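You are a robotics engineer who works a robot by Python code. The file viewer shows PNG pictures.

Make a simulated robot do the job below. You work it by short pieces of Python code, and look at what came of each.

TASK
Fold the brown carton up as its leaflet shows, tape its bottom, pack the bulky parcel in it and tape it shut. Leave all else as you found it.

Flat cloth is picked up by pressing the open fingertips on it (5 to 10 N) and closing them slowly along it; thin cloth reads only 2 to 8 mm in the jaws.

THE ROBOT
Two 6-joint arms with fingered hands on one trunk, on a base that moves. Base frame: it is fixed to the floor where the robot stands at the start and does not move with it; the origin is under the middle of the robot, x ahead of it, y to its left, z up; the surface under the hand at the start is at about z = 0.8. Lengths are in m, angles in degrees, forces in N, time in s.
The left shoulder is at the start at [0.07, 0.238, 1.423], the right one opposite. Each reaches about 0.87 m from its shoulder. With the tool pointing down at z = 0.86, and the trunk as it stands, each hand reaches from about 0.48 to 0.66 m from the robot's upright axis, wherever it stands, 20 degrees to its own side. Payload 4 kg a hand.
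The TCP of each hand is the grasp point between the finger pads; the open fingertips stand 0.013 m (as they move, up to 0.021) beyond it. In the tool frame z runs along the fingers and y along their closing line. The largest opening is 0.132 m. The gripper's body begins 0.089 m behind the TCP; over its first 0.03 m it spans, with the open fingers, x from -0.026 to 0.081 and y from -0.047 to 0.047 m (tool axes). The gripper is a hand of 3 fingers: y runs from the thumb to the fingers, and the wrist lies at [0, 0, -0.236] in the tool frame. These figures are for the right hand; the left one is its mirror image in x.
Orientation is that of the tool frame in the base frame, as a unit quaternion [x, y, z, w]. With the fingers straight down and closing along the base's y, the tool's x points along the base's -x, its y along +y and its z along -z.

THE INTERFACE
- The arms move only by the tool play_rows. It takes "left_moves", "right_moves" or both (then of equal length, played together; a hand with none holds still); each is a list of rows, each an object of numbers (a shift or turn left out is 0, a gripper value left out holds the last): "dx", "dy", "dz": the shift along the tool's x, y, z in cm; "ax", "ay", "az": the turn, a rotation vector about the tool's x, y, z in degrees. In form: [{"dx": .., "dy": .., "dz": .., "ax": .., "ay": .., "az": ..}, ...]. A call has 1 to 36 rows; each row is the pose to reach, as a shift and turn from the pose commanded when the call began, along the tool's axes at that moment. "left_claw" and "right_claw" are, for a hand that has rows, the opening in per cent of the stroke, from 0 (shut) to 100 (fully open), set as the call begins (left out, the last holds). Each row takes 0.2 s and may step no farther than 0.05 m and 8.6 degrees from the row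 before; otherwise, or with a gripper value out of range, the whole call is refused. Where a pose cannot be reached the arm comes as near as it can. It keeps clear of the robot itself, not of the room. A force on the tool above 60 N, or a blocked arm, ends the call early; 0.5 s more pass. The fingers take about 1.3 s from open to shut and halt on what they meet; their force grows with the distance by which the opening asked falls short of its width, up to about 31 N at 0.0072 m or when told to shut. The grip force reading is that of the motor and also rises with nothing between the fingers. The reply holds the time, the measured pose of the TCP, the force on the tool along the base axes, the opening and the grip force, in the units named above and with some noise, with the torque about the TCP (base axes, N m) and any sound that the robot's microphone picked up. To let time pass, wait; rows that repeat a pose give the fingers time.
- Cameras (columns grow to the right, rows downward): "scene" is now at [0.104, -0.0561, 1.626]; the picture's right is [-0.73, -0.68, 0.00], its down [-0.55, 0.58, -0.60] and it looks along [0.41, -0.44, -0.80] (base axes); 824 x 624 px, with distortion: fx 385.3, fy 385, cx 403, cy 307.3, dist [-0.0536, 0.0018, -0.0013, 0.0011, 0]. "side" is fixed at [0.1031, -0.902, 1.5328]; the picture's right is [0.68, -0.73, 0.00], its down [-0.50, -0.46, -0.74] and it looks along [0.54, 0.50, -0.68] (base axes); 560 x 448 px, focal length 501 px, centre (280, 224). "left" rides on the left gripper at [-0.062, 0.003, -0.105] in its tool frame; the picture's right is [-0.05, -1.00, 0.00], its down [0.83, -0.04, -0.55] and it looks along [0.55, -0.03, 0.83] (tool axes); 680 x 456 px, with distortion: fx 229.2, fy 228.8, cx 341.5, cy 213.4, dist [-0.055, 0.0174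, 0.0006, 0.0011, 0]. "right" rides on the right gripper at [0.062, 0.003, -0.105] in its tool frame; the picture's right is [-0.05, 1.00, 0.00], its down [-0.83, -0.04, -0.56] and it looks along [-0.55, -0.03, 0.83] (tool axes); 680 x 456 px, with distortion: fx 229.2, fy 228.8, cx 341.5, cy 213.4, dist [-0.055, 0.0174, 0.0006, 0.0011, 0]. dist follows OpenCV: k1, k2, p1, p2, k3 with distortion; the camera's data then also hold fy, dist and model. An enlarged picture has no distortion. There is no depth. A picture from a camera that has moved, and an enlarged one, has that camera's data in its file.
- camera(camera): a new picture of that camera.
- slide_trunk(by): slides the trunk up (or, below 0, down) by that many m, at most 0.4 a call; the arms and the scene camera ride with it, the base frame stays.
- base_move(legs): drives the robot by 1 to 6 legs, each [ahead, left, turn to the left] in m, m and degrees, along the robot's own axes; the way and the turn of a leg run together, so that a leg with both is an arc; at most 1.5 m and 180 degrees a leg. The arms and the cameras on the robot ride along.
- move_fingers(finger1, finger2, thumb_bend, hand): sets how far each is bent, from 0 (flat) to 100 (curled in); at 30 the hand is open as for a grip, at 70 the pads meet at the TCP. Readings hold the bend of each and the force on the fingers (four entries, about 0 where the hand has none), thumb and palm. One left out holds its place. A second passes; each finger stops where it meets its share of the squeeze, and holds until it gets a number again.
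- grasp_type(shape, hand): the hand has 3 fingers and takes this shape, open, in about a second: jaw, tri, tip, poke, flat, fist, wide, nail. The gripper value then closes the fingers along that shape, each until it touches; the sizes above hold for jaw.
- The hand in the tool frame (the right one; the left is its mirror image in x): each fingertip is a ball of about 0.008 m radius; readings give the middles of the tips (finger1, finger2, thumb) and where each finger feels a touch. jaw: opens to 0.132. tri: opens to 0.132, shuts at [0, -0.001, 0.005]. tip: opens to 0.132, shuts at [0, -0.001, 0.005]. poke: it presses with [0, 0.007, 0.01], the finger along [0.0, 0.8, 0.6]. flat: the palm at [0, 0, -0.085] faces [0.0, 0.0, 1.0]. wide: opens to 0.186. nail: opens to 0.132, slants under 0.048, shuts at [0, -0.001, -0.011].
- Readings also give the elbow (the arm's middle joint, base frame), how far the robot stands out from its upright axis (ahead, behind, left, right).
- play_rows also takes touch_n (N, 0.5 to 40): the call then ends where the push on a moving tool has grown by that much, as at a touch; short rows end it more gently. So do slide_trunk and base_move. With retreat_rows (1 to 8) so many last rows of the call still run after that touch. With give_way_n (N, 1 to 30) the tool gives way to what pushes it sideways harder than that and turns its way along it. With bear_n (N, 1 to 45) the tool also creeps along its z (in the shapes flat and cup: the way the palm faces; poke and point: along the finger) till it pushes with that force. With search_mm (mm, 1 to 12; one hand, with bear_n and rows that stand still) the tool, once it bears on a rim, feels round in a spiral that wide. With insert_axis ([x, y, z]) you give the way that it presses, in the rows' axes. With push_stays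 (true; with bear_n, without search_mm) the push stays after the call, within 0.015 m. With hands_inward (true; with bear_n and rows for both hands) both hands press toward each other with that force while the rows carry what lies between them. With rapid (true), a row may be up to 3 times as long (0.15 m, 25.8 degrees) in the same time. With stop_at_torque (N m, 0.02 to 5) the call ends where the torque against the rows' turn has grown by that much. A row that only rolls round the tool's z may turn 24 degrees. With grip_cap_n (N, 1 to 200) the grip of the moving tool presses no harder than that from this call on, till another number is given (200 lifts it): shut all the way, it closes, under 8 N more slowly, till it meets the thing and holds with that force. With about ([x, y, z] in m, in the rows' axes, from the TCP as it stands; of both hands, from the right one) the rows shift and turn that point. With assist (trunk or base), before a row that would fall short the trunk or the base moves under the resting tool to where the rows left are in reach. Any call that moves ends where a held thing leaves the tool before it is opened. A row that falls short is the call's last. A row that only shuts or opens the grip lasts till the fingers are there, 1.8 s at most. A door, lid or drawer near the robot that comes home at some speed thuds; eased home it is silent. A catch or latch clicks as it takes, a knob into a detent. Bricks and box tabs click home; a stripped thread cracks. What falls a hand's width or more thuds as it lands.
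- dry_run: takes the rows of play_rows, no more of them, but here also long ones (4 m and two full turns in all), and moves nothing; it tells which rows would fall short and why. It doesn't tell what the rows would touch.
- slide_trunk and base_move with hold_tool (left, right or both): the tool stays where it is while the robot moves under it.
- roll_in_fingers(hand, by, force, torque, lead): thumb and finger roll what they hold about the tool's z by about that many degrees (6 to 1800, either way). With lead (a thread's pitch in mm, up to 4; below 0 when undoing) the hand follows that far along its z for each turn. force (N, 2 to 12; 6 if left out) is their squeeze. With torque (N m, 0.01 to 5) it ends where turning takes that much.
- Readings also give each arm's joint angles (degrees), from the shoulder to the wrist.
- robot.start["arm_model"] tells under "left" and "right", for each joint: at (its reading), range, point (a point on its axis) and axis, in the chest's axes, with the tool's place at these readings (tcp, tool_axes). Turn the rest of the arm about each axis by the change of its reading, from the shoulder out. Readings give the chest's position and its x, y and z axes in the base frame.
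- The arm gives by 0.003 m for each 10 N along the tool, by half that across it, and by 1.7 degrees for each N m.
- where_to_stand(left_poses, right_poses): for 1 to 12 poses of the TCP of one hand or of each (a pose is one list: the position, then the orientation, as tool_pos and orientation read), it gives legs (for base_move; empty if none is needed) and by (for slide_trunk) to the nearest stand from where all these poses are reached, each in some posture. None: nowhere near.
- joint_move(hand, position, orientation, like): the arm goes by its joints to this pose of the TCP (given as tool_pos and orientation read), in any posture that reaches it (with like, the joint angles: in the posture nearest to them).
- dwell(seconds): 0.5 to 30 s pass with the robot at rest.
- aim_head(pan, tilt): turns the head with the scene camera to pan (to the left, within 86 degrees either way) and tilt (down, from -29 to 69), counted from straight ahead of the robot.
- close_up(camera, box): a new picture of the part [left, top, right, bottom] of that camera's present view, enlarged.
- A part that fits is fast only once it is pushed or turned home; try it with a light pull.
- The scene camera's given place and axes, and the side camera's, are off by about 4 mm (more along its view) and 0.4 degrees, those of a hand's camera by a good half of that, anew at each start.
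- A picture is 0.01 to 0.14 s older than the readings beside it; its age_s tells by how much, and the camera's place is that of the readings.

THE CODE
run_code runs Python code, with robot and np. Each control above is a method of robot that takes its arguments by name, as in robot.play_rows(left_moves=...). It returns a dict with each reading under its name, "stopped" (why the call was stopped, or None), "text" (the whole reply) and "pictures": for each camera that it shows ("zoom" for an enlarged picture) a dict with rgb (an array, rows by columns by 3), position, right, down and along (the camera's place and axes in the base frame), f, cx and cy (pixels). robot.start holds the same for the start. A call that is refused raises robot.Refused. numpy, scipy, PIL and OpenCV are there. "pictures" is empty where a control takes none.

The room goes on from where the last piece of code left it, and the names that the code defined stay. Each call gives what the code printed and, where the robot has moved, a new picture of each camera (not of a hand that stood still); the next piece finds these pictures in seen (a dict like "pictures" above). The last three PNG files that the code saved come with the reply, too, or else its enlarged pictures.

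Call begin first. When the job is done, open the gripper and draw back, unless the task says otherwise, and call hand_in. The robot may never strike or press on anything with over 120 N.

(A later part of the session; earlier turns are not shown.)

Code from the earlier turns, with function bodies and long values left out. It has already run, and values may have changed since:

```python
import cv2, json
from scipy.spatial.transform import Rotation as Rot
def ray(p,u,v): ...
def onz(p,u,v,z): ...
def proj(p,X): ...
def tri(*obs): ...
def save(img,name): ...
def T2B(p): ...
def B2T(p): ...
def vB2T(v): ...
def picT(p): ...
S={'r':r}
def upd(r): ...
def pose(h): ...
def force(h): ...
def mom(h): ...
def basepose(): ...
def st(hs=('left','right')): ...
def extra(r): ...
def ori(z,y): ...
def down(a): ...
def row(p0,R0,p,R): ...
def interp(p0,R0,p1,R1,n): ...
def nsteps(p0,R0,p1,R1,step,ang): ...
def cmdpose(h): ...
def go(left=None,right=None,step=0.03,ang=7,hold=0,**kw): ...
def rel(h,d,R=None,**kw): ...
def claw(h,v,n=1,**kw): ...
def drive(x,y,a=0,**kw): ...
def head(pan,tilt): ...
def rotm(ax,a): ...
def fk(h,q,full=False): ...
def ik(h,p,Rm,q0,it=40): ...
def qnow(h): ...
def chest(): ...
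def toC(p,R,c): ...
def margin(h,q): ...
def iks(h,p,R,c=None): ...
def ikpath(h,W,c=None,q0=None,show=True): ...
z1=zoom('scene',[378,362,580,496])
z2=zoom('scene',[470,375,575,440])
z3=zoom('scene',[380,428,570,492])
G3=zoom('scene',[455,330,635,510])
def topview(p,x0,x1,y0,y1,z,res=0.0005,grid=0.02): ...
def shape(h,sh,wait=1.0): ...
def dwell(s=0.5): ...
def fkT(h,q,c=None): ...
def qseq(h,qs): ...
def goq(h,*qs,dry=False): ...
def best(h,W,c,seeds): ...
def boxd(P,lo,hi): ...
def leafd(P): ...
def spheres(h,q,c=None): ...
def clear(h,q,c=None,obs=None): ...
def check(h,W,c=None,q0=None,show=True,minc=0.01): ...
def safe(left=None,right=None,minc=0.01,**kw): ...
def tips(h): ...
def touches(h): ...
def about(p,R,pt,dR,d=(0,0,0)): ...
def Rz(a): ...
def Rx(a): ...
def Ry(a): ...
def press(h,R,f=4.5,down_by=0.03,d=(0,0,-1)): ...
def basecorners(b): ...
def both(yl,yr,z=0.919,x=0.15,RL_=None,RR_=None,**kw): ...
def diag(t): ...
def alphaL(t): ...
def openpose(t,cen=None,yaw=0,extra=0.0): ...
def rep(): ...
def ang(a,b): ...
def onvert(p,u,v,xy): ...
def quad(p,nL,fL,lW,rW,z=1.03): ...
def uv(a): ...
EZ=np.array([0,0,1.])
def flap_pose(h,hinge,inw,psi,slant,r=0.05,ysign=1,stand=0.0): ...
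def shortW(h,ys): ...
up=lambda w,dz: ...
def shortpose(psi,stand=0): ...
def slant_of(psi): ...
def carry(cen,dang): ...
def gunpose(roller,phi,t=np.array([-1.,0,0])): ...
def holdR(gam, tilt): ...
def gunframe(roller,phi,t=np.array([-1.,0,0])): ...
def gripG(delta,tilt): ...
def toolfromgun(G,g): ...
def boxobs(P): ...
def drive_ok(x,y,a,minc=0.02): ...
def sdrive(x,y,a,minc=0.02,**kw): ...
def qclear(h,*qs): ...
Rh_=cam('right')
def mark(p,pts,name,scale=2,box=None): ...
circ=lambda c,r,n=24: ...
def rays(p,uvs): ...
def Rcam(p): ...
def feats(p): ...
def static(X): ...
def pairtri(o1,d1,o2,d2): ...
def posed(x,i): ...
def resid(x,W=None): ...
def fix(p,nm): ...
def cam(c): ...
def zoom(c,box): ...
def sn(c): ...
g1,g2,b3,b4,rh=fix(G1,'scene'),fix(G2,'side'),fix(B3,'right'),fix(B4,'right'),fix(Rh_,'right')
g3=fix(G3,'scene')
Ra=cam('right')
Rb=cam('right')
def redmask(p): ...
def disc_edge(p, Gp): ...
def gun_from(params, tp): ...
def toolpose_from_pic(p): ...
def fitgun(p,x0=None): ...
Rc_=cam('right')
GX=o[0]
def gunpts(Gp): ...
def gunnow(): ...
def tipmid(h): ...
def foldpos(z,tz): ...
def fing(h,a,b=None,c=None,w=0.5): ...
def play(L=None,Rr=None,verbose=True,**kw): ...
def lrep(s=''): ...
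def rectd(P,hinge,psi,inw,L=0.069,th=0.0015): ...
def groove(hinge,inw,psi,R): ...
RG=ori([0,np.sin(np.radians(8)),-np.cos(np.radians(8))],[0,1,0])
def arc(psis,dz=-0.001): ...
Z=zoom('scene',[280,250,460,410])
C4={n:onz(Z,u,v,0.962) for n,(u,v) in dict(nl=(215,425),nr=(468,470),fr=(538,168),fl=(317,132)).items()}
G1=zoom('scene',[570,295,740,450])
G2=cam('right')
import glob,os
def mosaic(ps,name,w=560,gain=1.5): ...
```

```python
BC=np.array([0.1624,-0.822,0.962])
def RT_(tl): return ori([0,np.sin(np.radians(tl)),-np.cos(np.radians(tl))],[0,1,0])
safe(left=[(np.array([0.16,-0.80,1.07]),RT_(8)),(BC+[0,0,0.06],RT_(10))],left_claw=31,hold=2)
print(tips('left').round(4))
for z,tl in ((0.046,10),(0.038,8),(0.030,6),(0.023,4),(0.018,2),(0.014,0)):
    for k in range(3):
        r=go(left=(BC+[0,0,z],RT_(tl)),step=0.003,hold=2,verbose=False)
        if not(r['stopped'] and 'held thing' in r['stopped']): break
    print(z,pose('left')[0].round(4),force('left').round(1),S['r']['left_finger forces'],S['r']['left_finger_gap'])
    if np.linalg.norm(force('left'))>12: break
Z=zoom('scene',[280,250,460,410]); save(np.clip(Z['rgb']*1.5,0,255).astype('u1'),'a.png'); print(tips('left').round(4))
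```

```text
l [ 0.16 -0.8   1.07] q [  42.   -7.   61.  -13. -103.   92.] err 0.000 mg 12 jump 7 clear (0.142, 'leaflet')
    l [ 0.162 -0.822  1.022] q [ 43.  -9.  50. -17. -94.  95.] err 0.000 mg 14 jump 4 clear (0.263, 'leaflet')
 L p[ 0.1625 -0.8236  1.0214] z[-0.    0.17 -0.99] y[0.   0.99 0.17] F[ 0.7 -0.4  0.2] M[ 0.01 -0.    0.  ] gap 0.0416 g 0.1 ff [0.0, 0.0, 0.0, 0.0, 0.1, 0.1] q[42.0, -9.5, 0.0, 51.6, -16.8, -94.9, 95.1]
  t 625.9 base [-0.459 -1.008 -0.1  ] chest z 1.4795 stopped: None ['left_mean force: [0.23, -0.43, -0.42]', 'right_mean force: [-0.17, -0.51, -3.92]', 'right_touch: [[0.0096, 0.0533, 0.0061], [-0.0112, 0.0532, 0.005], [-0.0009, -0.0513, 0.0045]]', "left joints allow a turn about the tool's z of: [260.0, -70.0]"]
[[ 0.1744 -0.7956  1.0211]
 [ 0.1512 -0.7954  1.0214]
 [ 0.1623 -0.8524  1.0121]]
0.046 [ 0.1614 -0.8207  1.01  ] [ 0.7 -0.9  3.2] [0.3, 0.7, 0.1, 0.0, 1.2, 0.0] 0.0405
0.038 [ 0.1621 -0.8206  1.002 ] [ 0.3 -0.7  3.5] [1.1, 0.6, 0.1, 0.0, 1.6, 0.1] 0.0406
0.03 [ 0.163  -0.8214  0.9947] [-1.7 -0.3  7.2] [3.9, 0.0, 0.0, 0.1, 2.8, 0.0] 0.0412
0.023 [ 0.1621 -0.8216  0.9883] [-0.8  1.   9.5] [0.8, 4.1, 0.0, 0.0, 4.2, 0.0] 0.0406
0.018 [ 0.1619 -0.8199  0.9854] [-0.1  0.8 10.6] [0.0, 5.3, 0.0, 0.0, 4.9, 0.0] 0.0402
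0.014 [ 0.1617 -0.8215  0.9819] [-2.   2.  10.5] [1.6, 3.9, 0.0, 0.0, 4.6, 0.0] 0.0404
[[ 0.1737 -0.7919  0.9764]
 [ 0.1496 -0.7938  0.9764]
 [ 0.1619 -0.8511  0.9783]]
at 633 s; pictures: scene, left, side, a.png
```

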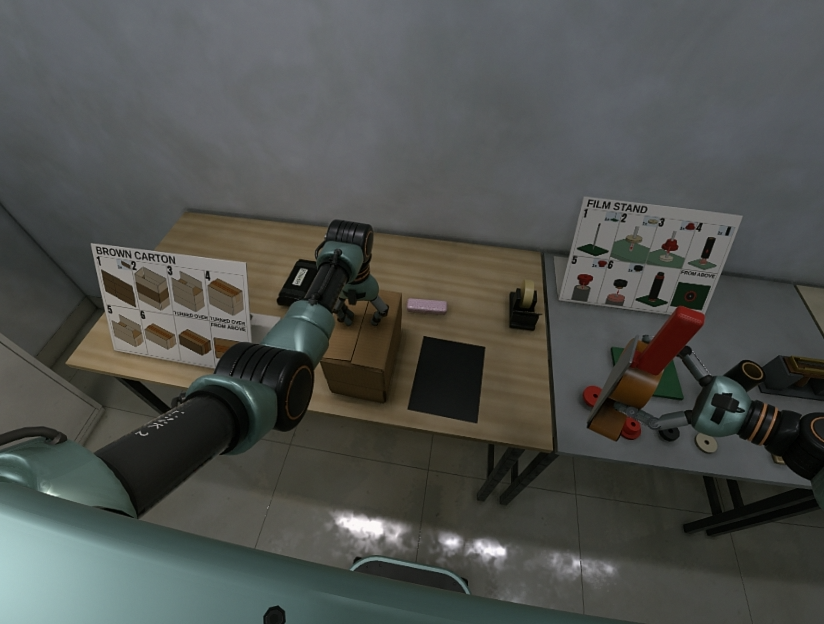

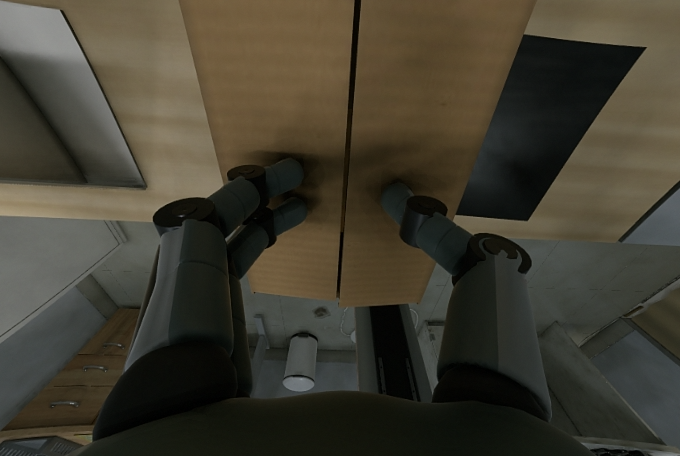

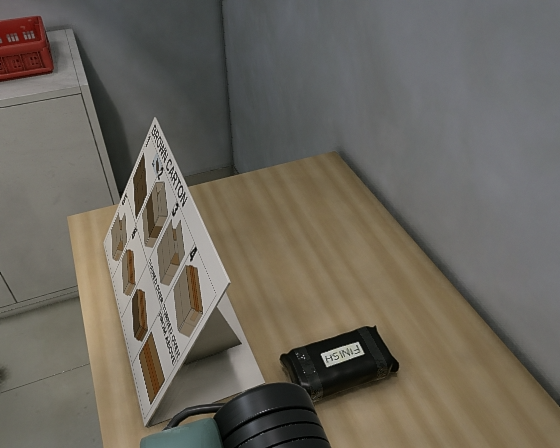

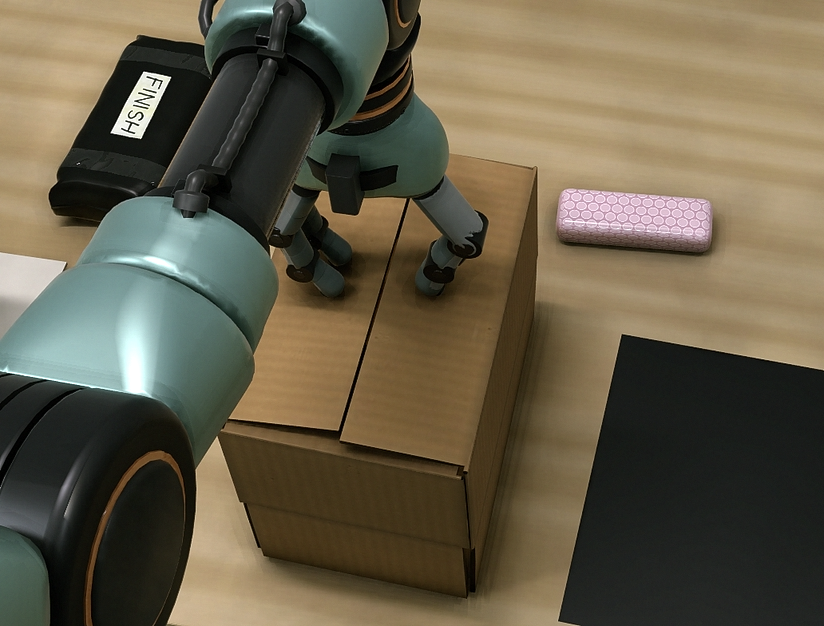

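```python
for z in (0.012,0.0105,0.009,0.0075,0.006):
    r=go(left=(BC+[0,0,z],RT_(0)),step=0.003,hold=3,verbose=False)
    fm=vB2T(S['r']['left_mean force'])
    print(z,pose('left')[0].round(4),fm.round(1),S['r']['left_finger forces'],tips('left')[:,2].round(4))
    if fm[2]>13.5: break
Z=zoom('scene',[280,250,460,410]); save(np.clip(Z['rgb']*1.5,0,255).astype('u1'),'a.png')
for k in range(2):
    dwell(10); print(force('left').round(1),S['r']['left_finger forces'])
```

```text
0.012 [ 0.1629 -0.8222  0.9802] [-1.   0.8 10.5] [2.1, 3.3, 0.0, 0.0, 5.4, 0.0] [0.9755 0.9749 0.9748]
0.0105 [ 0.1632 -0.8205  0.9783] [-0.7  1.6 10.3] [0.2, 4.7, 0.0, 0.0, 5.1, 0.0] [0.9734 0.9731 0.9749]
0.009 [ 0.1632 -0.8205  0.9779] [-1.2  1.6 13.4] [0.6, 6.5, 0.0, 0.1, 6.6, 0.0] [0.9729 0.9727 0.9744]
  !! off left 0.0087 0.4
0.0075 [ 0.1632 -0.8208  0.9781] [-1.7  1.2 16.3] [1.0, 7.9, 0.0, 0.0, 7.7, 0.0] [0.9731 0.9729 0.9747]
[-2.   2.2 15.3] [3.5, 7.1, 0.1, 0.1, 5.5, 0.0]
[-1.2  1.1 15.8] [4.2, 5.5, 0.0, 0.1, 6.1, 0.0]
at 657 s; pictures: scene, left, side, a.png
```

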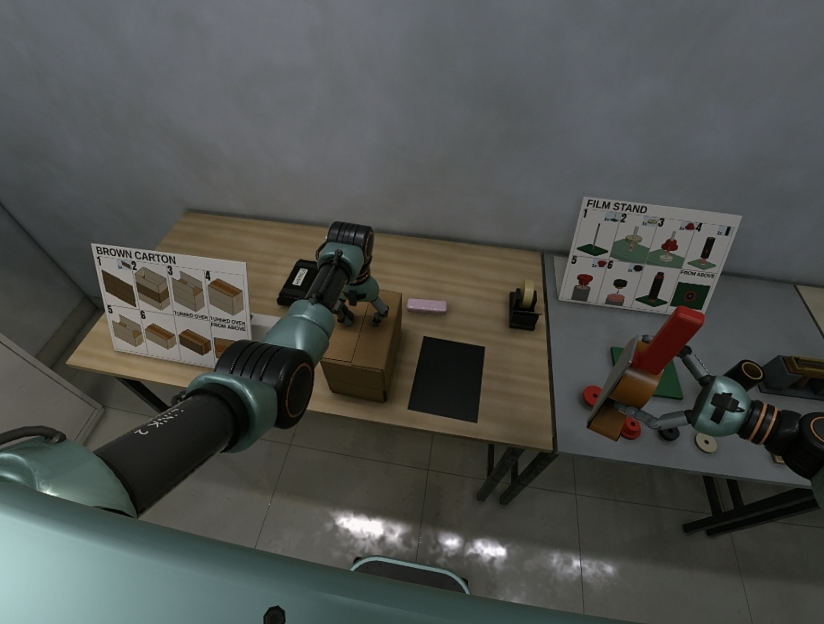

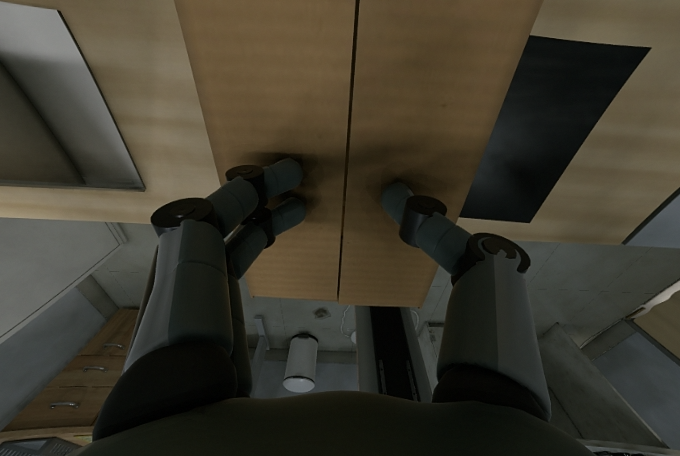

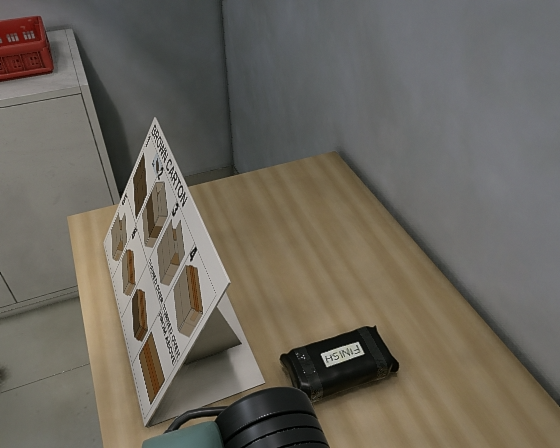

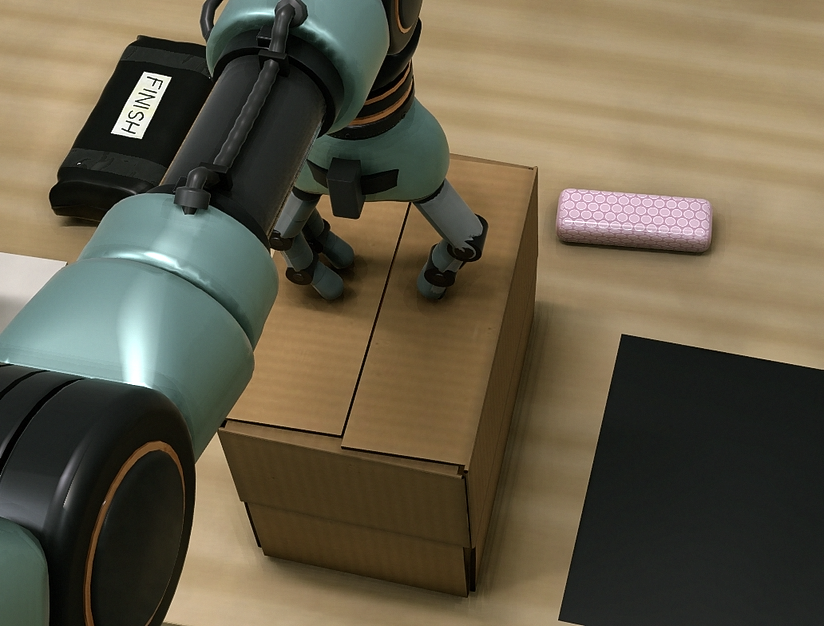

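```python
print(onz(Z,343,436,0.9655),onz(Z,342,447,0.9655),onz(Z,411,203,0.9655))
for k in range(4):
    r=go(left=(BC+[0,0,0.07],RT_(0)),step=0.006,hold=1,verbose=False)
    if not r['stopped']: break
safe(left=(np.array([0.13,-0.68,1.09]),holdR(25,40)),hold=1)
Z=zoom('scene',[280,250,460,410]); save(np.clip(Z['rgb']*1.5,0,255).astype('u1'),'a.png')
GX,res,rr=fitgun(cam('right'),GX); print(GX.round(2),res,rr)
def toolfor(G):
    g0=gun_from(GX,(np.zeros(3),Rot.identity())); R=G[1]*g0[1].inv(); return G[0]-R.apply(g0[0]),R
def TG(x,z,phi,y=None,t=None): return toolfor(gunframe([x,YS if y is None else y,z],phi,np.array([-1.,0,0]) if t is None else t))
YS=-0.822
ph1=[TG(0.31,1.03,90),TG(0.31,0.92,90),TG(0.286,0.92,90),TG(0.286,0.9655,90),TG(0.274,0.9775,90),TG(0.2,0.9775,90)]
ph2=[TG(0.2,0.9775,90),TG(0.12,0.9775,60),TG(0.05,0.9775,35),TG(0.038,0.9655,35),TG(0.038,0.915,35),TG(0.038,0.915,65)]
qr=qnow('right'); res=[]
for x in (-0.42,-0.36,-0.30,-0.25):
  for y in (-1.05,-0.98,-0.92,-0.86):
    for a in (-10,0,10,20):
      for cz in (1.40,1.48):
        c=[x,y,cz,a]; b1=best('right',ph1,c,[qr]); b2=best('right',ph2,c,[qr])
        res.append((c,b1[0] if b1 else -1,b2[0] if b2 else -1))
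for k,key in (('both',lambda r:min(r[1],r[2])),('ph1',lambda r:r[1]),('ph2',lambda r:r[2])):
    print(k); [print('  ',r[0],round(r[1],1),round(r[2],1)) for r in sorted(res,key=key,reverse=True)[:8]]
```

```text
[ 0.0569 -0.823   0.9655] [ 0.0501 -0.8242  0.9655] [ 0.2243 -0.8232  0.9655]
    l [ 0.13 -0.68  1.09] q [ 25.  31.  72.  67. -88.  18.] err 0.000 mg 17 jump 7 clear (0.134, 'leaflet')
 L p[ 0.1309 -0.68    1.09  ] z[ 0.27 -0.59 -0.76] y[ 0.91  0.42 -0.  ] F[0.1 1.  0.4] M[-0.    0.01  0.06] gap 0.0419 g 0.0 ff [0.1, 0.1, 0.0, 0.1, 0.1, 0.0] q[25.2, 31.5, 0.0, 72.3, 67.2, -87.4, 18.3]
  t 663.5 base [-0.459 -1.008 -0.1  ] chest z 1.4789 stopped: None ['right_touch: [[0.0103, 0.0534, 0.0057], [-0.0107, 0.0526, 0.0055], [-0.0011, -0.0533, 0.0051]]', "left joints allow a turn about the tool's z of: [190.0, -150.0]"]
[ 0.39 -4.93 -0.06 -2.13  1.1  -0.43] 0.2639232594067037 37.43115456973854
both
   [-0.3, -0.86, 1.48, 20] 33.4 20.8
   [-0.36, -0.86, 1.4, 20] 30.4 18.9
   [-0.25, -0.86, 1.48, 10] 28.1 18.2
   [-0.3, -0.86, 1.4, 10] 29.2 17.3
   [-0.36, -0.92, 1.4, 20] 26.6 16.5
   [-0.3, -0.86, 1.4, 20] 41.5 14.4
   [-0.25, -0.86, 1.48, 20] 38.8 13.7
   [-0.3, -0.92, 1.48, 20] 30.2 13.6
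ph1
   [-0.3, -0.86, 1.4, 20] 41.5 14.4
   [-0.25, -0.86, 1.48, 20] 38.8 13.7
   [-0.3, -0.92, 1.4, 20] 34.4 8.3
   [-0.25, -0.86, 1.4, 20] 33.9 5.8
   [-0.25, -0.92, 1.4, 20] 33.7 0.9
   [-0.3, -0.86, 1.48, 20] 33.4 20.8
   [-0.25, -0.92, 1.48, 20] 31.2 9.2
   [-0.36, -0.86, 1.4, 20] 30.4 18.9
ph2
   [-0.42, -0.86, 1.48, 20] -1 32.2
   [-0.36, -0.86, 1.48, 20] -1 29.4
   [-0.42, -0.86, 1.4, 20] -1 25.1
   [-0.42, -0.86, 1.4, 10] -1 24.9
   [-0.42, -0.86, 1.48, 10] -1 24.4
   [-0.42, -0.92, 1.4, 20] -1 23.1
   [-0.42, -0.92, 1.48, 20] -1 23.1
   [-0.36, -0.86, 1.48, 10] -1 22.8
at 663 s; pictures: scene, left, side, a.png
```

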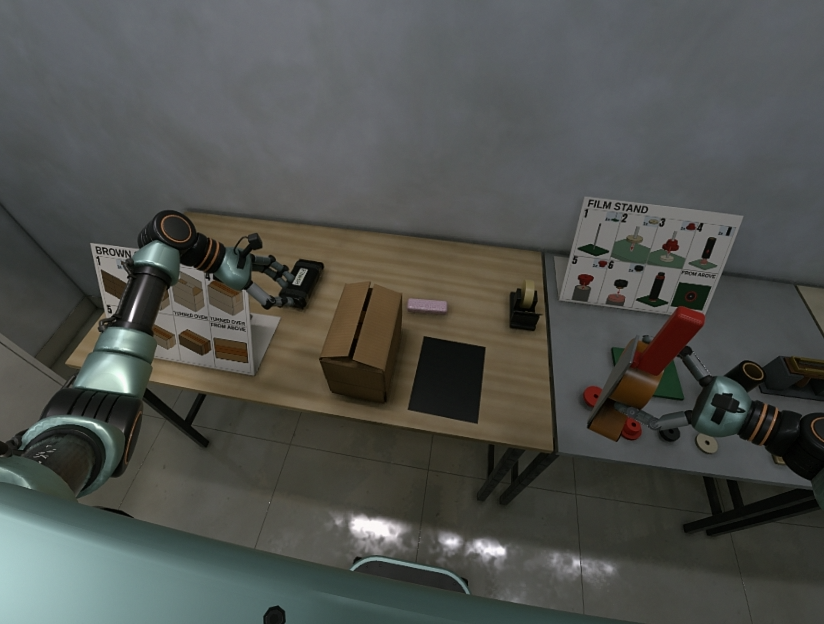

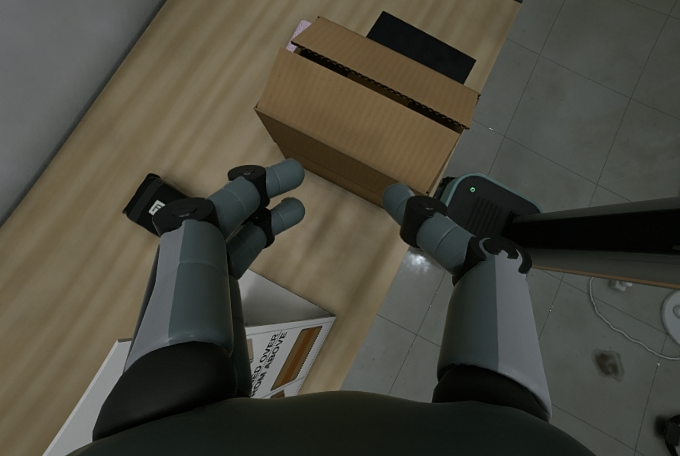

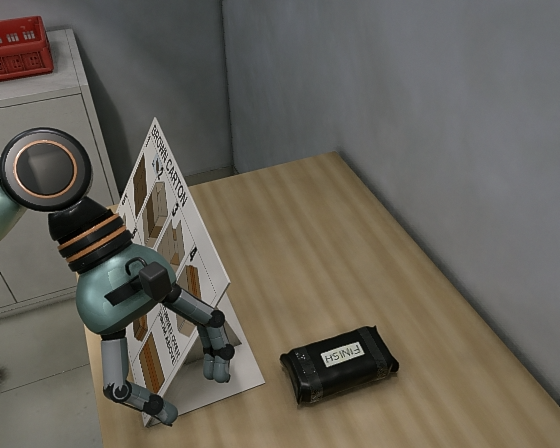

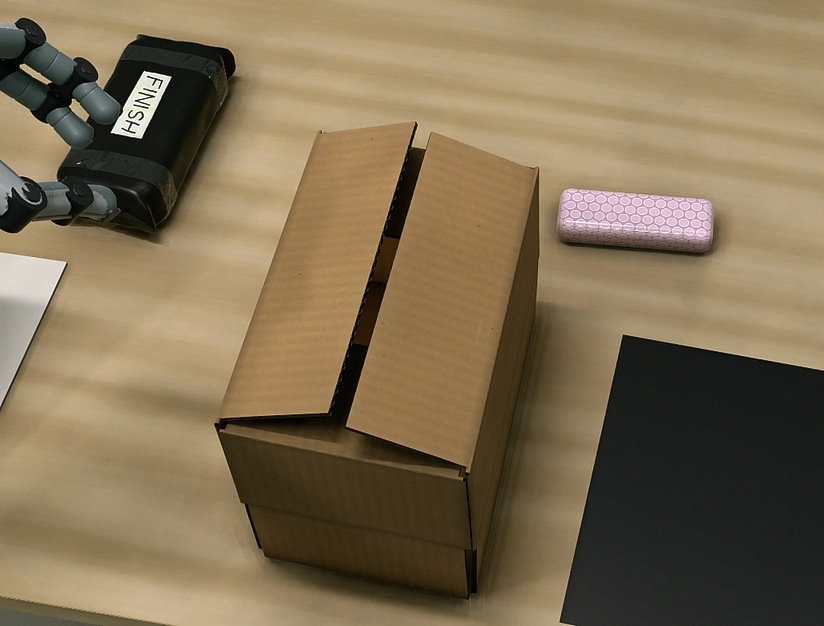

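```python
ql=qnow('left')
def handpts(p,R,gap):
    # finger links of a hand, as points
    y=gap/2+0.008; P=[]
    for xs,sg in ((0.012,1),(-0.012,1),(0,-1)):
        chain=np.array([[xs,sg*y,0.005],[xs,sg*(y+0.012),-0.018],[xs,sg*(0.5*y+0.042),-0.045],[xs,sg*0.035,-0.095]])
        for a,b in zip(chain[:-1],chain[1:]): P+=[a+(b-a)*t for t in (0,0.33,0.66,1)]
    return p+R.apply(np.array(P))
def mutual(qL,qR,c,gapL):
    sL=spheres('left',qL,c); sR=spheres('right',qR,c)
    pL,RLh,_=fkT('left',qL,c); pR,RRh,_=fkT('right',qR,c)
    hl=handpts(pL,RLh,gapL); hr=handpts(pR,RRh,0.1); gp=gunpts(gun_from(GX,(pR,RRh)))
    A_=np.vstack([sL,np.c_[hl,np.full(len(hl),0.011)]]); B_=np.vstack([sR,np.c_[hr,np.full(len(hr),0.011)],np.c_[gp,np.full(len(gp),0.004)]])
    D=np.linalg.norm(A_[:,None,:3]-B_[None,:,:3],axis=2)-A_[:,None,3]-B_[None,:,3]
    return D.min()
def holdpose(x,gam,tilt,lat=0.02):
    R=holdR(gam,tilt); half=lat/np.sin(np.radians(gam)); 
    tp=R.apply(np.array([[0.012,half,0.005],[-0.012,half,0.005],[0,-half,0.004]]))
    f=tp[:2][np.argmin(tp[:2,2])]; th=tp[2]
    # level the two touching tips by a small roll about the horizontal axis across them
    d=f-th; ax=np.cross(d,EZ); ax/=np.linalg.norm(ax); a=-np.arcsin(d[2]/np.linalg.norm(d)); dR=Rot.from_rotvec(ax*a)
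    R=dR*R; f=dR.apply(f); th=dR.apply(th); m=(f+th)/2
    return np.array([x,YS,ZT+0.008])-m,R,2*half-0.016,f-m
ZT=0.9655
res=[]
for x in (-0.36,-0.31,-0.26):
  for y in (-0.98,-0.94,-0.90,-0.86):
    for a in (0,10,20):
      for cz in (1.42,1.48):
        c=[x,y,cz,a]; b1=best('right',ph1,c,[qr])
        if not b1 or b1[0]<10: continue
        b2=best('right',ph2,c,[qr])
        for gam in (25,40):
          for tilt in (40,55):
            p,R,gap,_=holdpose(0.14,gam,tilt)
            bl=best('left',[(p,R)],c,[ql])
            if not bl: continue
            res.append((c,gam,tilt,b1[0],b2[0] if b2 else -1,bl[0],clear('left',bl[1][0],c)[0],mutual(bl[1][0],b1[1][-2],c,gap)))
for k,key in (('both',lambda r:min(r[3],r[4],r[5],r[6]*400)),('ph1',lambda r:min(r[3],r[5],r[6]*400))):
    print(k); [print('  ',r[:3],np.round(r[3:],3)) for r in sorted(res,key=key,reverse=True)[:10]]
```

```text
both
   ([-0.31, -0.94, 1.48, 20], 25, 55) [15.601 10.324  9.821  0.151  0.063]
   ([-0.26, -0.9, 1.48, 10], 25, 55) [22.194  9.338 13.614  0.151  0.063]
   ([-0.31, -0.9, 1.42, 10], 25, 55) [23.545  8.265 11.338  0.151  0.063]
   ([-0.26, -0.86, 1.42, 0], 25, 55) [15.709  8.126 13.99   0.151  0.063]
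   ([-0.26, -0.9, 1.48, 10], 40, 55) [22.194  9.338  6.124  0.196  0.08 ]
   ([-0.26, -0.86, 1.48, 10], 25, 55) [28.112 18.637  6.04   0.151  0.063]
   ([-0.26, -0.94, 1.48, 20], 25, 55) [28.216  5.786 10.598  0.151  0.063]
   ([-0.31, -0.94, 1.42, 20], 25, 55) [31.219  5.542  7.263  0.151  0.063]
   ([-0.26, -0.94, 1.48, 20], 40, 55) [28.216  5.786  4.881  0.196  0.08 ]
   ([-0.31, -0.94, 1.48, 20], 40, 55) [15.601 10.324  4.455  0.196  0.08 ]
ph1
   ([-0.31, -0.94, 1.42, 10], 25, 55) [17.687 -1.    19.35   0.151  0.063]
   ([-0.26, -0.98, 1.48, 20], 25, 55) [21.844 -1.    17.084  0.151  0.063]
   ([-0.26, -0.94, 1.48, 10], 25, 55) [16.326  0.334 21.185  0.151  0.063]
   ([-0.26, -0.98, 1.42, 20], 25, 55) [21.624 -1.    15.785  0.151  0.063]
   ([-0.26, -0.94, 1.42, 10], 25, 55) [15.127 -1.    20.706  0.151  0.063]
   ([-0.26, -0.94, 1.48, 10], 40, 55) [16.326  0.334 14.766  0.196  0.08 ]
   ([-0.31, -0.98, 1.42, 20], 25, 55) [24.667 -1.    14.046  0.151  0.063]
   ([-0.26, -0.86, 1.42, 0], 25, 55) [15.709  8.126 13.99   0.151  0.063]
   ([-0.26, -0.9, 1.48, 10], 25, 55) [22.194  9.338 13.614  0.151  0.063]
   ([-0.26, -0.98, 1.48, 20], 40, 55) [21.844 -1.    12.452  0.196  0.08 ]
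at 663 s; pictures: none, as the robot has not moved
```

```python
def hdrive_check(x,y,a,hold):
    b=basepose(); cz=chest()[2]; q={h:qnow(h) for h in ('left','right')}; P={h:pose(h) for h in q}
    path=[[b[0]+(x-b[0])*t,b[1]+(y-b[1])*t,cz,b[2]] for t in np.linspace(0,1,8)]+[[x,y,cz,b[2]+(a-b[2])*t] for t in np.linspace(0,1,5)]
    worst={h:[9,9e9,0] for h in q}
    for c in path:
        for h in q:
            e=0
            if h in hold: q[h],e=ik(h,*toC(*P[h],np.array(c)),q[h],60)
            w=worst[h]; w[0]=min(w[0],clear(h,q[h],c)[0]); w[1]=min(w[1],margin(h,q[h])); w[2]=max(w[2],e)
    print({h:np.round(w,3).tolist() for h,w in worst.items()},{h:q[h].round(0).tolist() for h in q})
    return all(w[0]>0.02 and w[2]<2e-3 for w in worst.values())
assert hdrive_check(-0.27,-0.90,11,['left'])
drive(-0.27,-0.90,11,hold_tool='left')
head(0,62)
Z=zoom('scene',[320,190,560,400]); save(np.clip(Z['rgb']*1.5,0,255).astype('u1'),'a.png')
```

```text
{'left': [0.133, 18.293, 0.0], 'right': [0.177, 35.5, 0.0]} {'left': [0.0, 13.0, 114.0, 52.0, -97.0, 30.0], 'right': [-12.0, 52.0, 91.0, 128.0, -55.0, -39.0]}
 L p[ 0.1311 -0.6798  1.0902] z[ 0.27 -0.58 -0.76] y[ 0.91  0.42 -0.  ] F[-0.5 -0.7 -0.7] M[ 0.01 -0.03  0.  ] gap 0.0419 g 0.1 ff [0.1, 0.1, 0.0, 0.0, 0.0, 0.0] q[-0.4, 14.3, 0.0, 115.7, 53.1, -96.2, 31.1]
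 R p[ 0.2692 -1.123   1.1241] z[ 0.35  0.89 -0.3 ] y[ 0.81 -0.12  0.57] F[ 1.   0.4 -4.6] M[-0.07 -0.03 -0.01] gap 0.0978 g 31.0 ff [12.1, 17.0, 0.0, 0.0, 30.6, 0.1] q[-12.3, 52.0, 0.0, 91.0, 128.3, -55.0, -39.0]
  t 670.2 base [-0.271 -0.905 11.   ] chest z 1.4787 stopped: None ['right_touch: [[0.0101, 0.0536, 0.006], [-0.0106, 0.0508, 0.0053], [-0.0013, -0.0534, 0.0053]]']
at 671 s; pictures: scene, right, side, a.png
```

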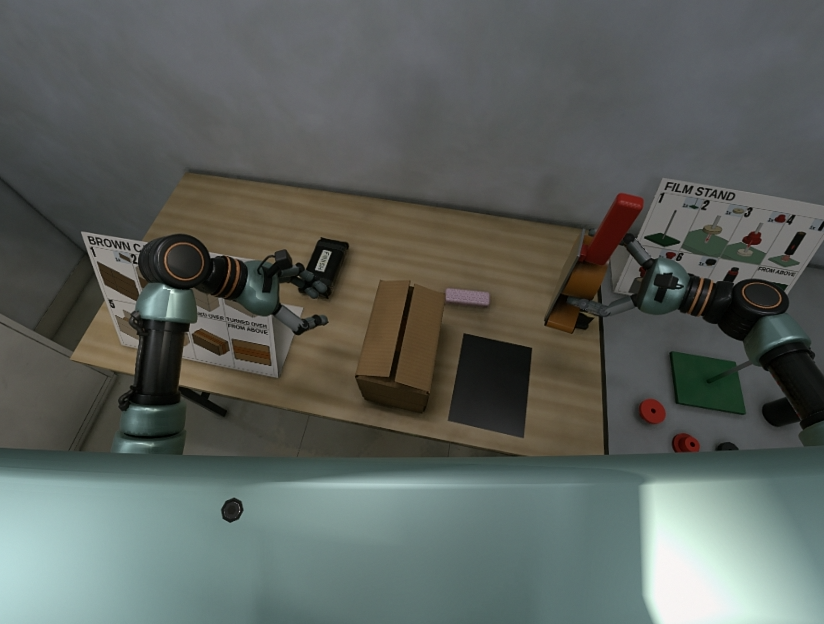

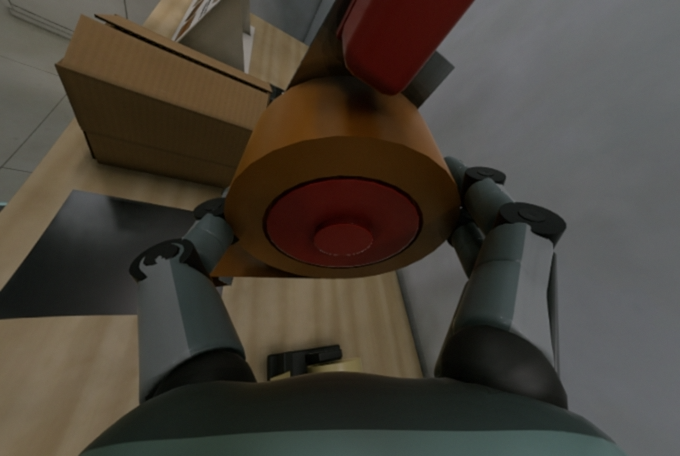

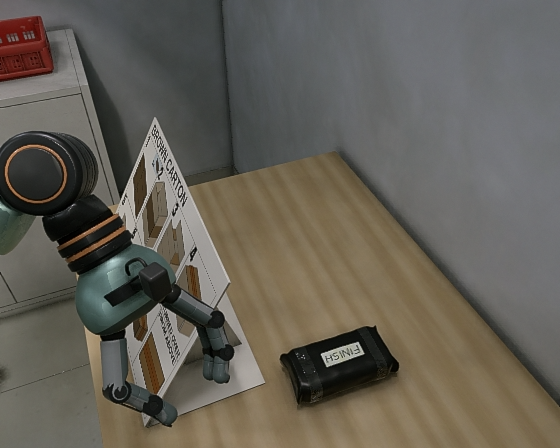

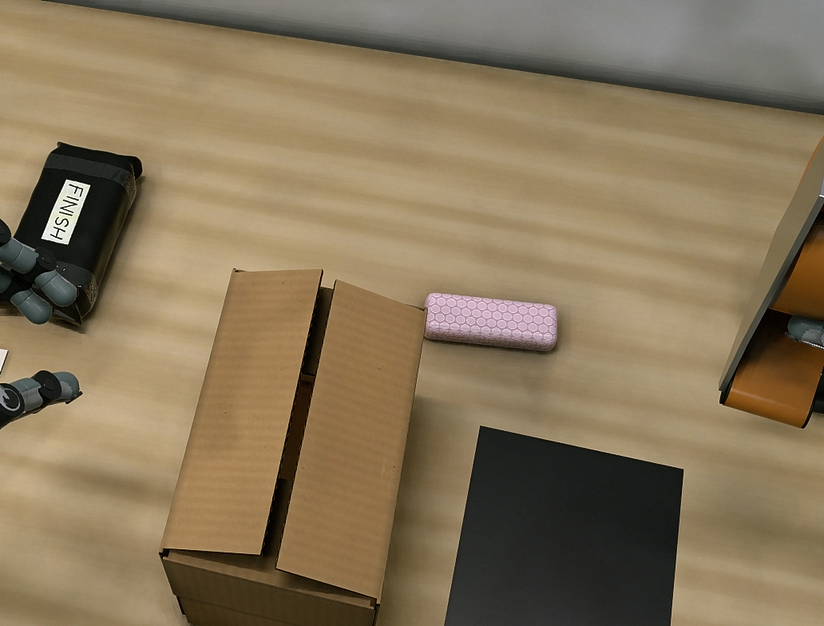

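```python
C4={n:onz(Z,u,v,0.963) for n,(u,v) in dict(nl=(161,553),nr=(379,602),fr=(427,307),fl=(233,269)).items()}
for n in C4: print(n,C4[n].round(4))
print(np.mean(list(C4.values()),0))
print(gunnow()[0])
safe(right=[TG(0.30,1.03,90,y=-0.95),TG(0.32,1.02,90)],hold=2)
Z=zoom('scene',[330,140,530,330]); mark(Z,gunpts(gunnow()),'a.png',scale=1)
print(gunnow()[0].round(4))
```

```text
nl [ 0.0554 -0.7505  0.963 ]
nr [ 0.0503 -0.894   0.963 ]
fr [ 0.2703 -0.8941  0.963 ]
fl [ 0.2754 -0.7494  0.963 ]
[ 0.1628 -0.822   0.963 ]
[ 0.2119 -1.117   1.0165]
    r [ 0.357 -0.953  1.138] q [ 21.  19.  71.  93. -76. -30.] err 0.000 mg 39 jump 6 clear (0.145, 'film')
    r [ 0.377 -0.825  1.128] q [ 29.   3.  61.  78. -71. -31.] err 0.000 mg 26 jump 2 clear (0.158, 'film')
 R p[ 0.3779 -0.8251  1.1284] z[ 0.18  0.96 -0.24] y[ 0.82 -0.01  0.58] F[-0.1  0.9 -4.5] M[-0.   -0.04  0.  ] gap 0.0977 g 30.6 ff [12.0, 17.2, 0.0, 0.0, 30.8, 0.0] q[27.9, 3.0, 0.0, 63.1, 77.9, -70.6, -30.7]
  t 675.2 base [-0.271 -0.905 11.   ] chest z 1.4787 stopped: None ['left_mean force: [-0.22, 0.05, 0.02]', 'right_mean force: [0.0, 0.31, -4.17]', 'right_touch: [[0.0097, 0.053, 0.0061], [-0.011, 0.0519, 0.0046], [-0.0006, -0.0525, 0.0054]]', "right joints allow a turn about the tool's z of: [200.0, -140.0]"]
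[ 0.3214 -0.8217  1.0203]
at 675 s; pictures: scene, right, side, a.png
```

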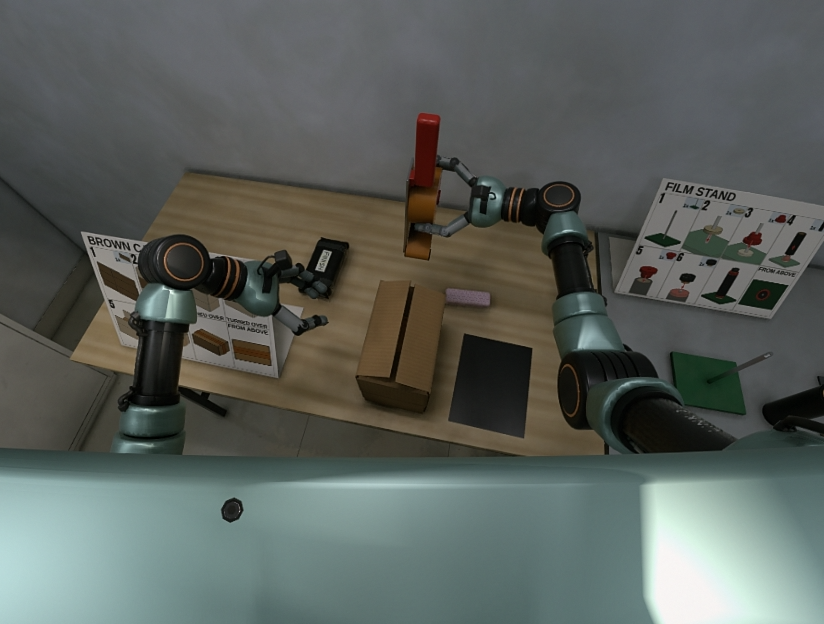

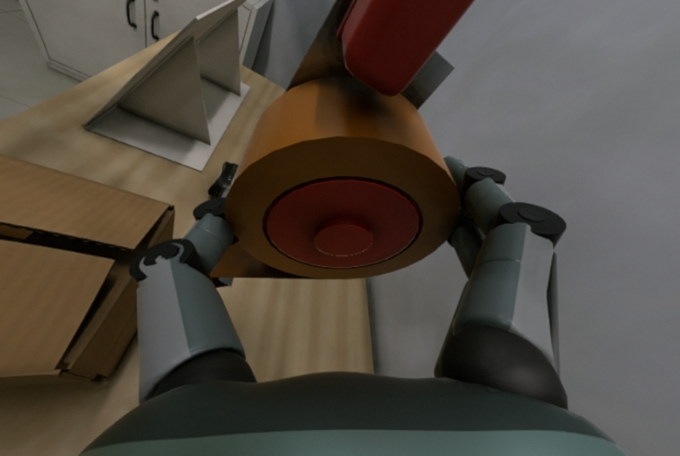

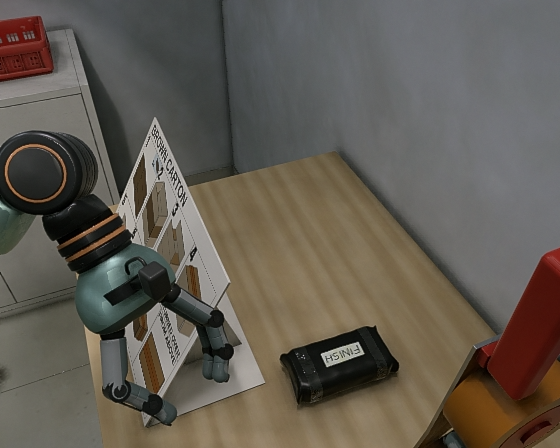

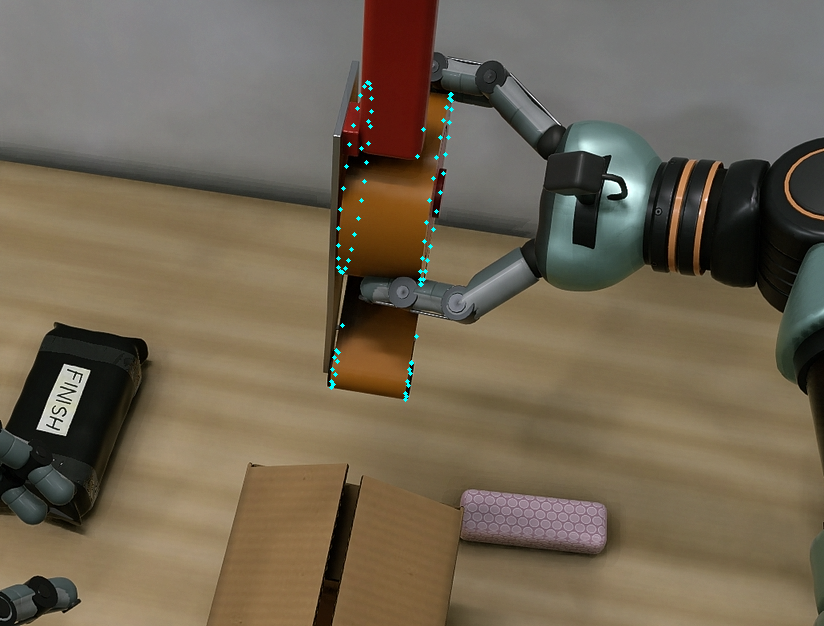

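```python
pH,RH,gapH,dv=holdpose(0.128,25,55,lat=0.018); print(pH,gapH,dv,RH.as_matrix().round(2))
safe(left=[(pH+[0,0.05,0.075],RH),(pH+EZ*0.04,RH)],left_claw=float(gapH/0.132*100),hold=2)
print(tips('left').round(4))
def lower(h,p,R,zs,fmax,d=EZ):
    for z in zs:
        for k in range(3):
            r=go(**{h:(p+d*z,R)},step=0.004,hold=3,verbose=False)
            if not(r['stopped'] and 'held thing' in r['stopped']): break
        fm=vB2T(S['r'][h+'_mean force']) if h+'_mean force' in S['r'] else force(h)
        print(z,pose(h)[0].round(4),fm.round(1),S['r'][h+'_finger forces'])
        if fm@d>fmax or r['stopped']: break
lower('left',pH,RH,[0.015,0.008,0.003,0.0,-0.002,-0.0035,-0.005,-0.0065],11.5)
print(tips('left').round(4))
Z=zoom('scene',[320,250,500,420]); save(np.clip(Z['rgb']*1.5,0,255).astype('u1'),'a.png')
```

```text
[ 0.1271 -0.8222  0.9809] 0.06918325699348994 [ 0.0376  0.0209 -0.    ] [[-0.16  0.9   0.41]
 [ 0.57  0.42 -0.71]
 [-0.81  0.12 -0.58]]
    l [ 0.127 -0.772  1.056] q [-12.  -1. 113.  50. -82.  12.] err 0.000 mg 21 jump 4 clear (0.136, 'leaflet')
    l [ 0.127 -0.822  1.021] q [-14. -12. 108.  41. -80.   3.] err 0.000 mg 11 jump 3 clear (0.164, 'leaflet')
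  !! off left 0.0148 0.1
 L p[ 0.1251 -0.8107  1.03  ] z[ 0.41 -0.71 -0.58] y[0.9  0.42 0.12] F[ 0.3 -0.6  0.8] M[-0.01 -0.03  0.02] gap 0.0679 g 0.1 ff [0.0, 0.0, 0.0, 0.0, 0.0, 0.0] q[-13.7, -9.7, 0.0, 109.9, 43.5, -80.9, 5.3]
  t 677.4 base [-0.271 -0.905 11.   ] chest z 1.4781 stopped: None ["left hand out of reach, approached as far as the arm can: row 7 (row 7: the arm would meet the robot's body; short by 0.015 m and 0.0 degrees)", 'right_touch: [[0.0102, 0.0531, 0.0059], [-0.0107, 0.0522, 0.0043], [-0.0016, -0.0522, 0.005]]', "left joints allow a turn about the tool's z of: [170.0, -160.0]"]
[[ 0.1664 -0.8032  1.0414]
 [ 0.1637 -0.7896  1.0219]
 [ 0.0881 -0.8308  1.0231]]
  !! off left 0.0302 0.1
0.015 [ 0.1263 -0.8124  1.0245] [0.  0.1 0.3] [0.1, 0.0, 0.1, 0.0, 0.1, 0.0]
  !! off left 0.037 0.1
0.008 [ 0.1263 -0.8123  1.0246] [-0.4 -1.1  0. ] [0.0, 0.0, 0.1, 0.1, 0.0, 0.0]
  !! off left 0.0398 0.2
0.003 [ 0.1266 -0.814   1.0229] [-0.8  0.4 -0.3] [0.0, 0.1, 0.0, 0.0, 0.0, 0.1]
  !! off left 0.0428 0.1
0.0 [ 0.1268 -0.814   1.023 ] [ 0.  -0.1 -0.2] [0.1, 0.0, 0.0, 0.1, 0.1, 0.0]
  !! off left 0.0449 0.1
-0.002 [ 0.1268 -0.814   1.0231] [0.4 0.3 0.1] [0.0, 0.0, 0.0, 0.1, 0.0, 0.0]
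-0.0035 [ 0.1278 -0.8192  0.9806] [-0.8  1.2 10.6] [0.0, 3.1, 0.1, 0.0, 6.8, 0.1]
-0.005 [ 0.1278 -0.8193  0.9803] [-0.7  1.2 11.6] [0.0, 3.0, 0.1, 0.0, 8.6, 0.0]
[[ 0.1691 -0.8117  0.9915]
 [ 0.1664 -0.7983  0.9719]
 [ 0.0901 -0.8403  0.9734]]
at 684 s; pictures: scene, left, side, a.png
```

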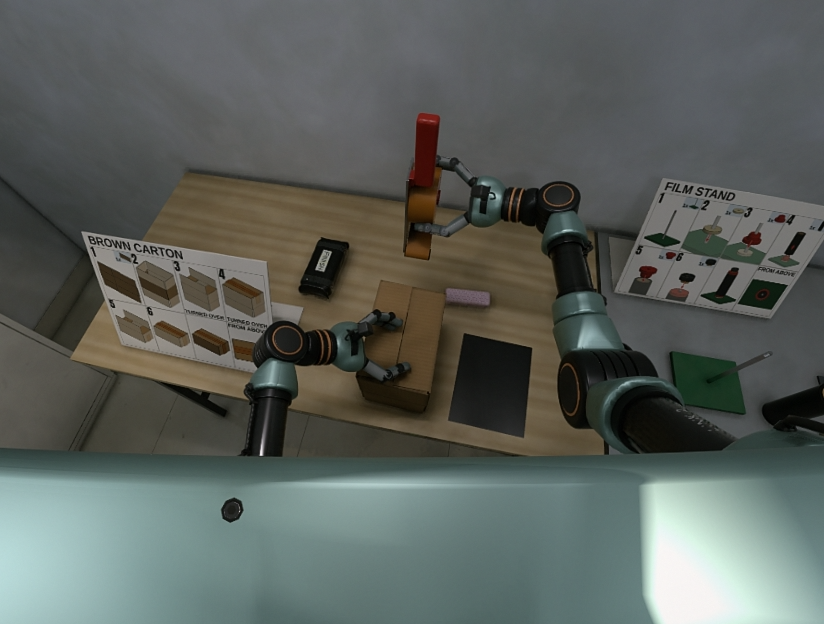

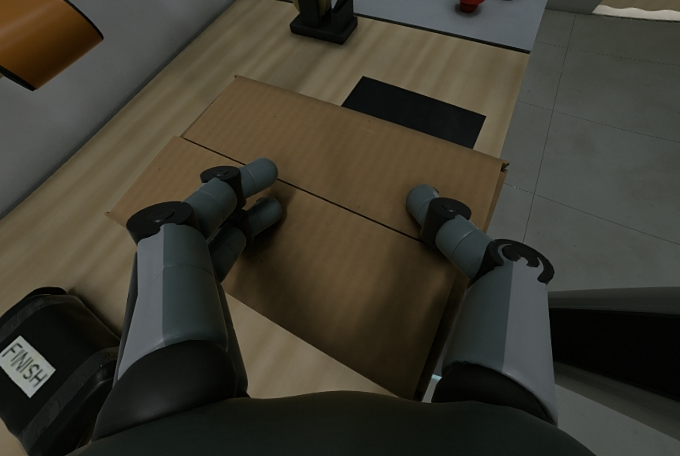

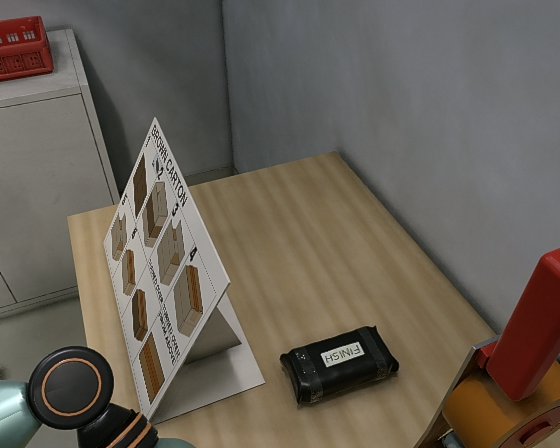

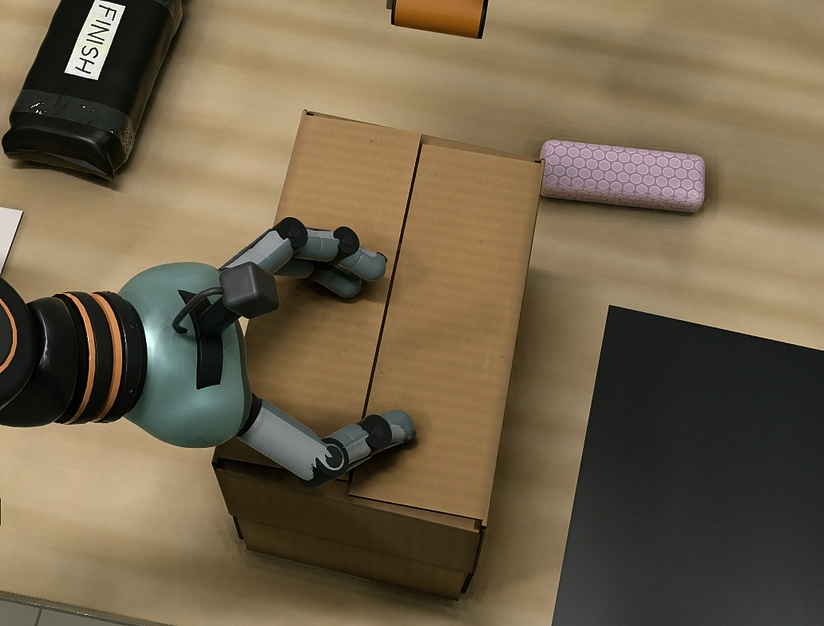

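```python
def dry(left=None,right=None):
    a={}
    for h,W in (('left',left),('right',right)):
        if W is not None:
            p0,R0=cmdpose(h); a[h+'_moves']=[row(p0,R0,p,R) for p,R in W]
    r=robot.dry_run(**a); print('DRY:',r['text'][:700]); return r
tw=-uv(-2.0)
path=[TG(0.31,0.99,100,t=tw),TG(0.305,0.922,100,t=tw),TG(0.285,0.922,100,t=tw),TG(0.285,0.9655,100,t=tw),TG(0.274,0.9775,95),TG(0.205,0.9775,90),TG(0.12,0.9775,60),TG(0.05,0.9775,35),TG(0.038,0.9655,35),TG(0.038,0.915,35),TG(0.038,0.915,65)]
ok,qs=check('right',path)
dry(right=path)
def boxdist(P,c=BC,zt=ZT): return boxd(P,[c[0]-0.113,c[1]-0.073,0.8],[c[0]+0.113,c[1]+0.073,zt])
for p,R in path: print(round((boxdist(handpts(p,R,0.1))-0.011).min(),4),end=' ')
print(mutual(qnow('left'),qs[5],chest(),0.068))
```

```text
r [ 0.385 -0.828  1.086] q [ 33.   3.  49.  79. -70. -30.] err 0.000 mg 26 jump 5 clear (0.216, 'disp')
    r [ 0.38  -0.828  1.018] q [ 46.   2.  11.  88. -67. -56.] err 0.001 mg 9 jump 19 clear (0.159, 'disp')
    r [ 0.36  -0.828  1.018] q [ 33.   2.  35.  84. -67. -44.] err 0.000 mg 25 jump 16 clear (0.158, 'disp')
    r [ 0.36  -0.828  1.062] q [ 28.   2.  52.  80. -69. -31.] err 0.000 mg 25 jump 7 clear (0.17, 'disp')
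    r [ 0.34  -0.825  1.08 ] q [ 23.   2.  62.  78. -70. -31.] err 0.000 mg 25 jump 5 clear (0.201, 'disp')
    r [ 0.262 -0.825  1.085] q [  6.   0.  85.  75. -70. -30.] err 0.000 mg 23 jump 7 clear (0.211, 'disp')
    r [ 0.115 -0.825  1.099] q [-23.  -7. 110.  78. -65. -66.] err 0.000 mg 16 jump 6 clear (0.235, 'disp')
    r [-0.006 -0.825  1.086] q [ -43.  -13.  111.   89.  -69. -114.] err 0.000 mg 10 jump 7 clear (0.239, 'table')
    r [-0.018 -0.825  1.074] q [ -44.  -13.  109.   90.  -69. -117.] err 0.000 mg 10 jump 3 clear (0.231, 'table')
    r [-0.018 -0.825  1.023] q [ -38.  -10.   97.   96.  -68. -125.] err 0.000 mg 11 jump 4 clear (0.183, 'table')
    r [ 0.044 -0.825  1.037] q [-32.  -9. 104.  81. -65. -77.] err 0.000 mg 13 jump 8 clear (0.187, 'table')
DRY: right hand would fall short: row 8, 9, 10, 11 (row 8: the arm would meet the robot's body; short by 0.09 m and 19.0 degrees; the last pose is in reach with the trunk moved by -0.8 m; with assist the robot looks for a place from which the rows are in reach)
right fingertips at the last pose, as now bent (base frame): [[0.111, -0.771, 1.092], [0.126, -0.785, 1.08], [0.066, -0.755, 0.986]]
0.0941 0.036 0.0222 0.0627 0.073 0.0729 0.0615 0.0676 0.0709 0.0547 0.0279 0.014137927043705464
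at 684 s; pictures: scene, side
```

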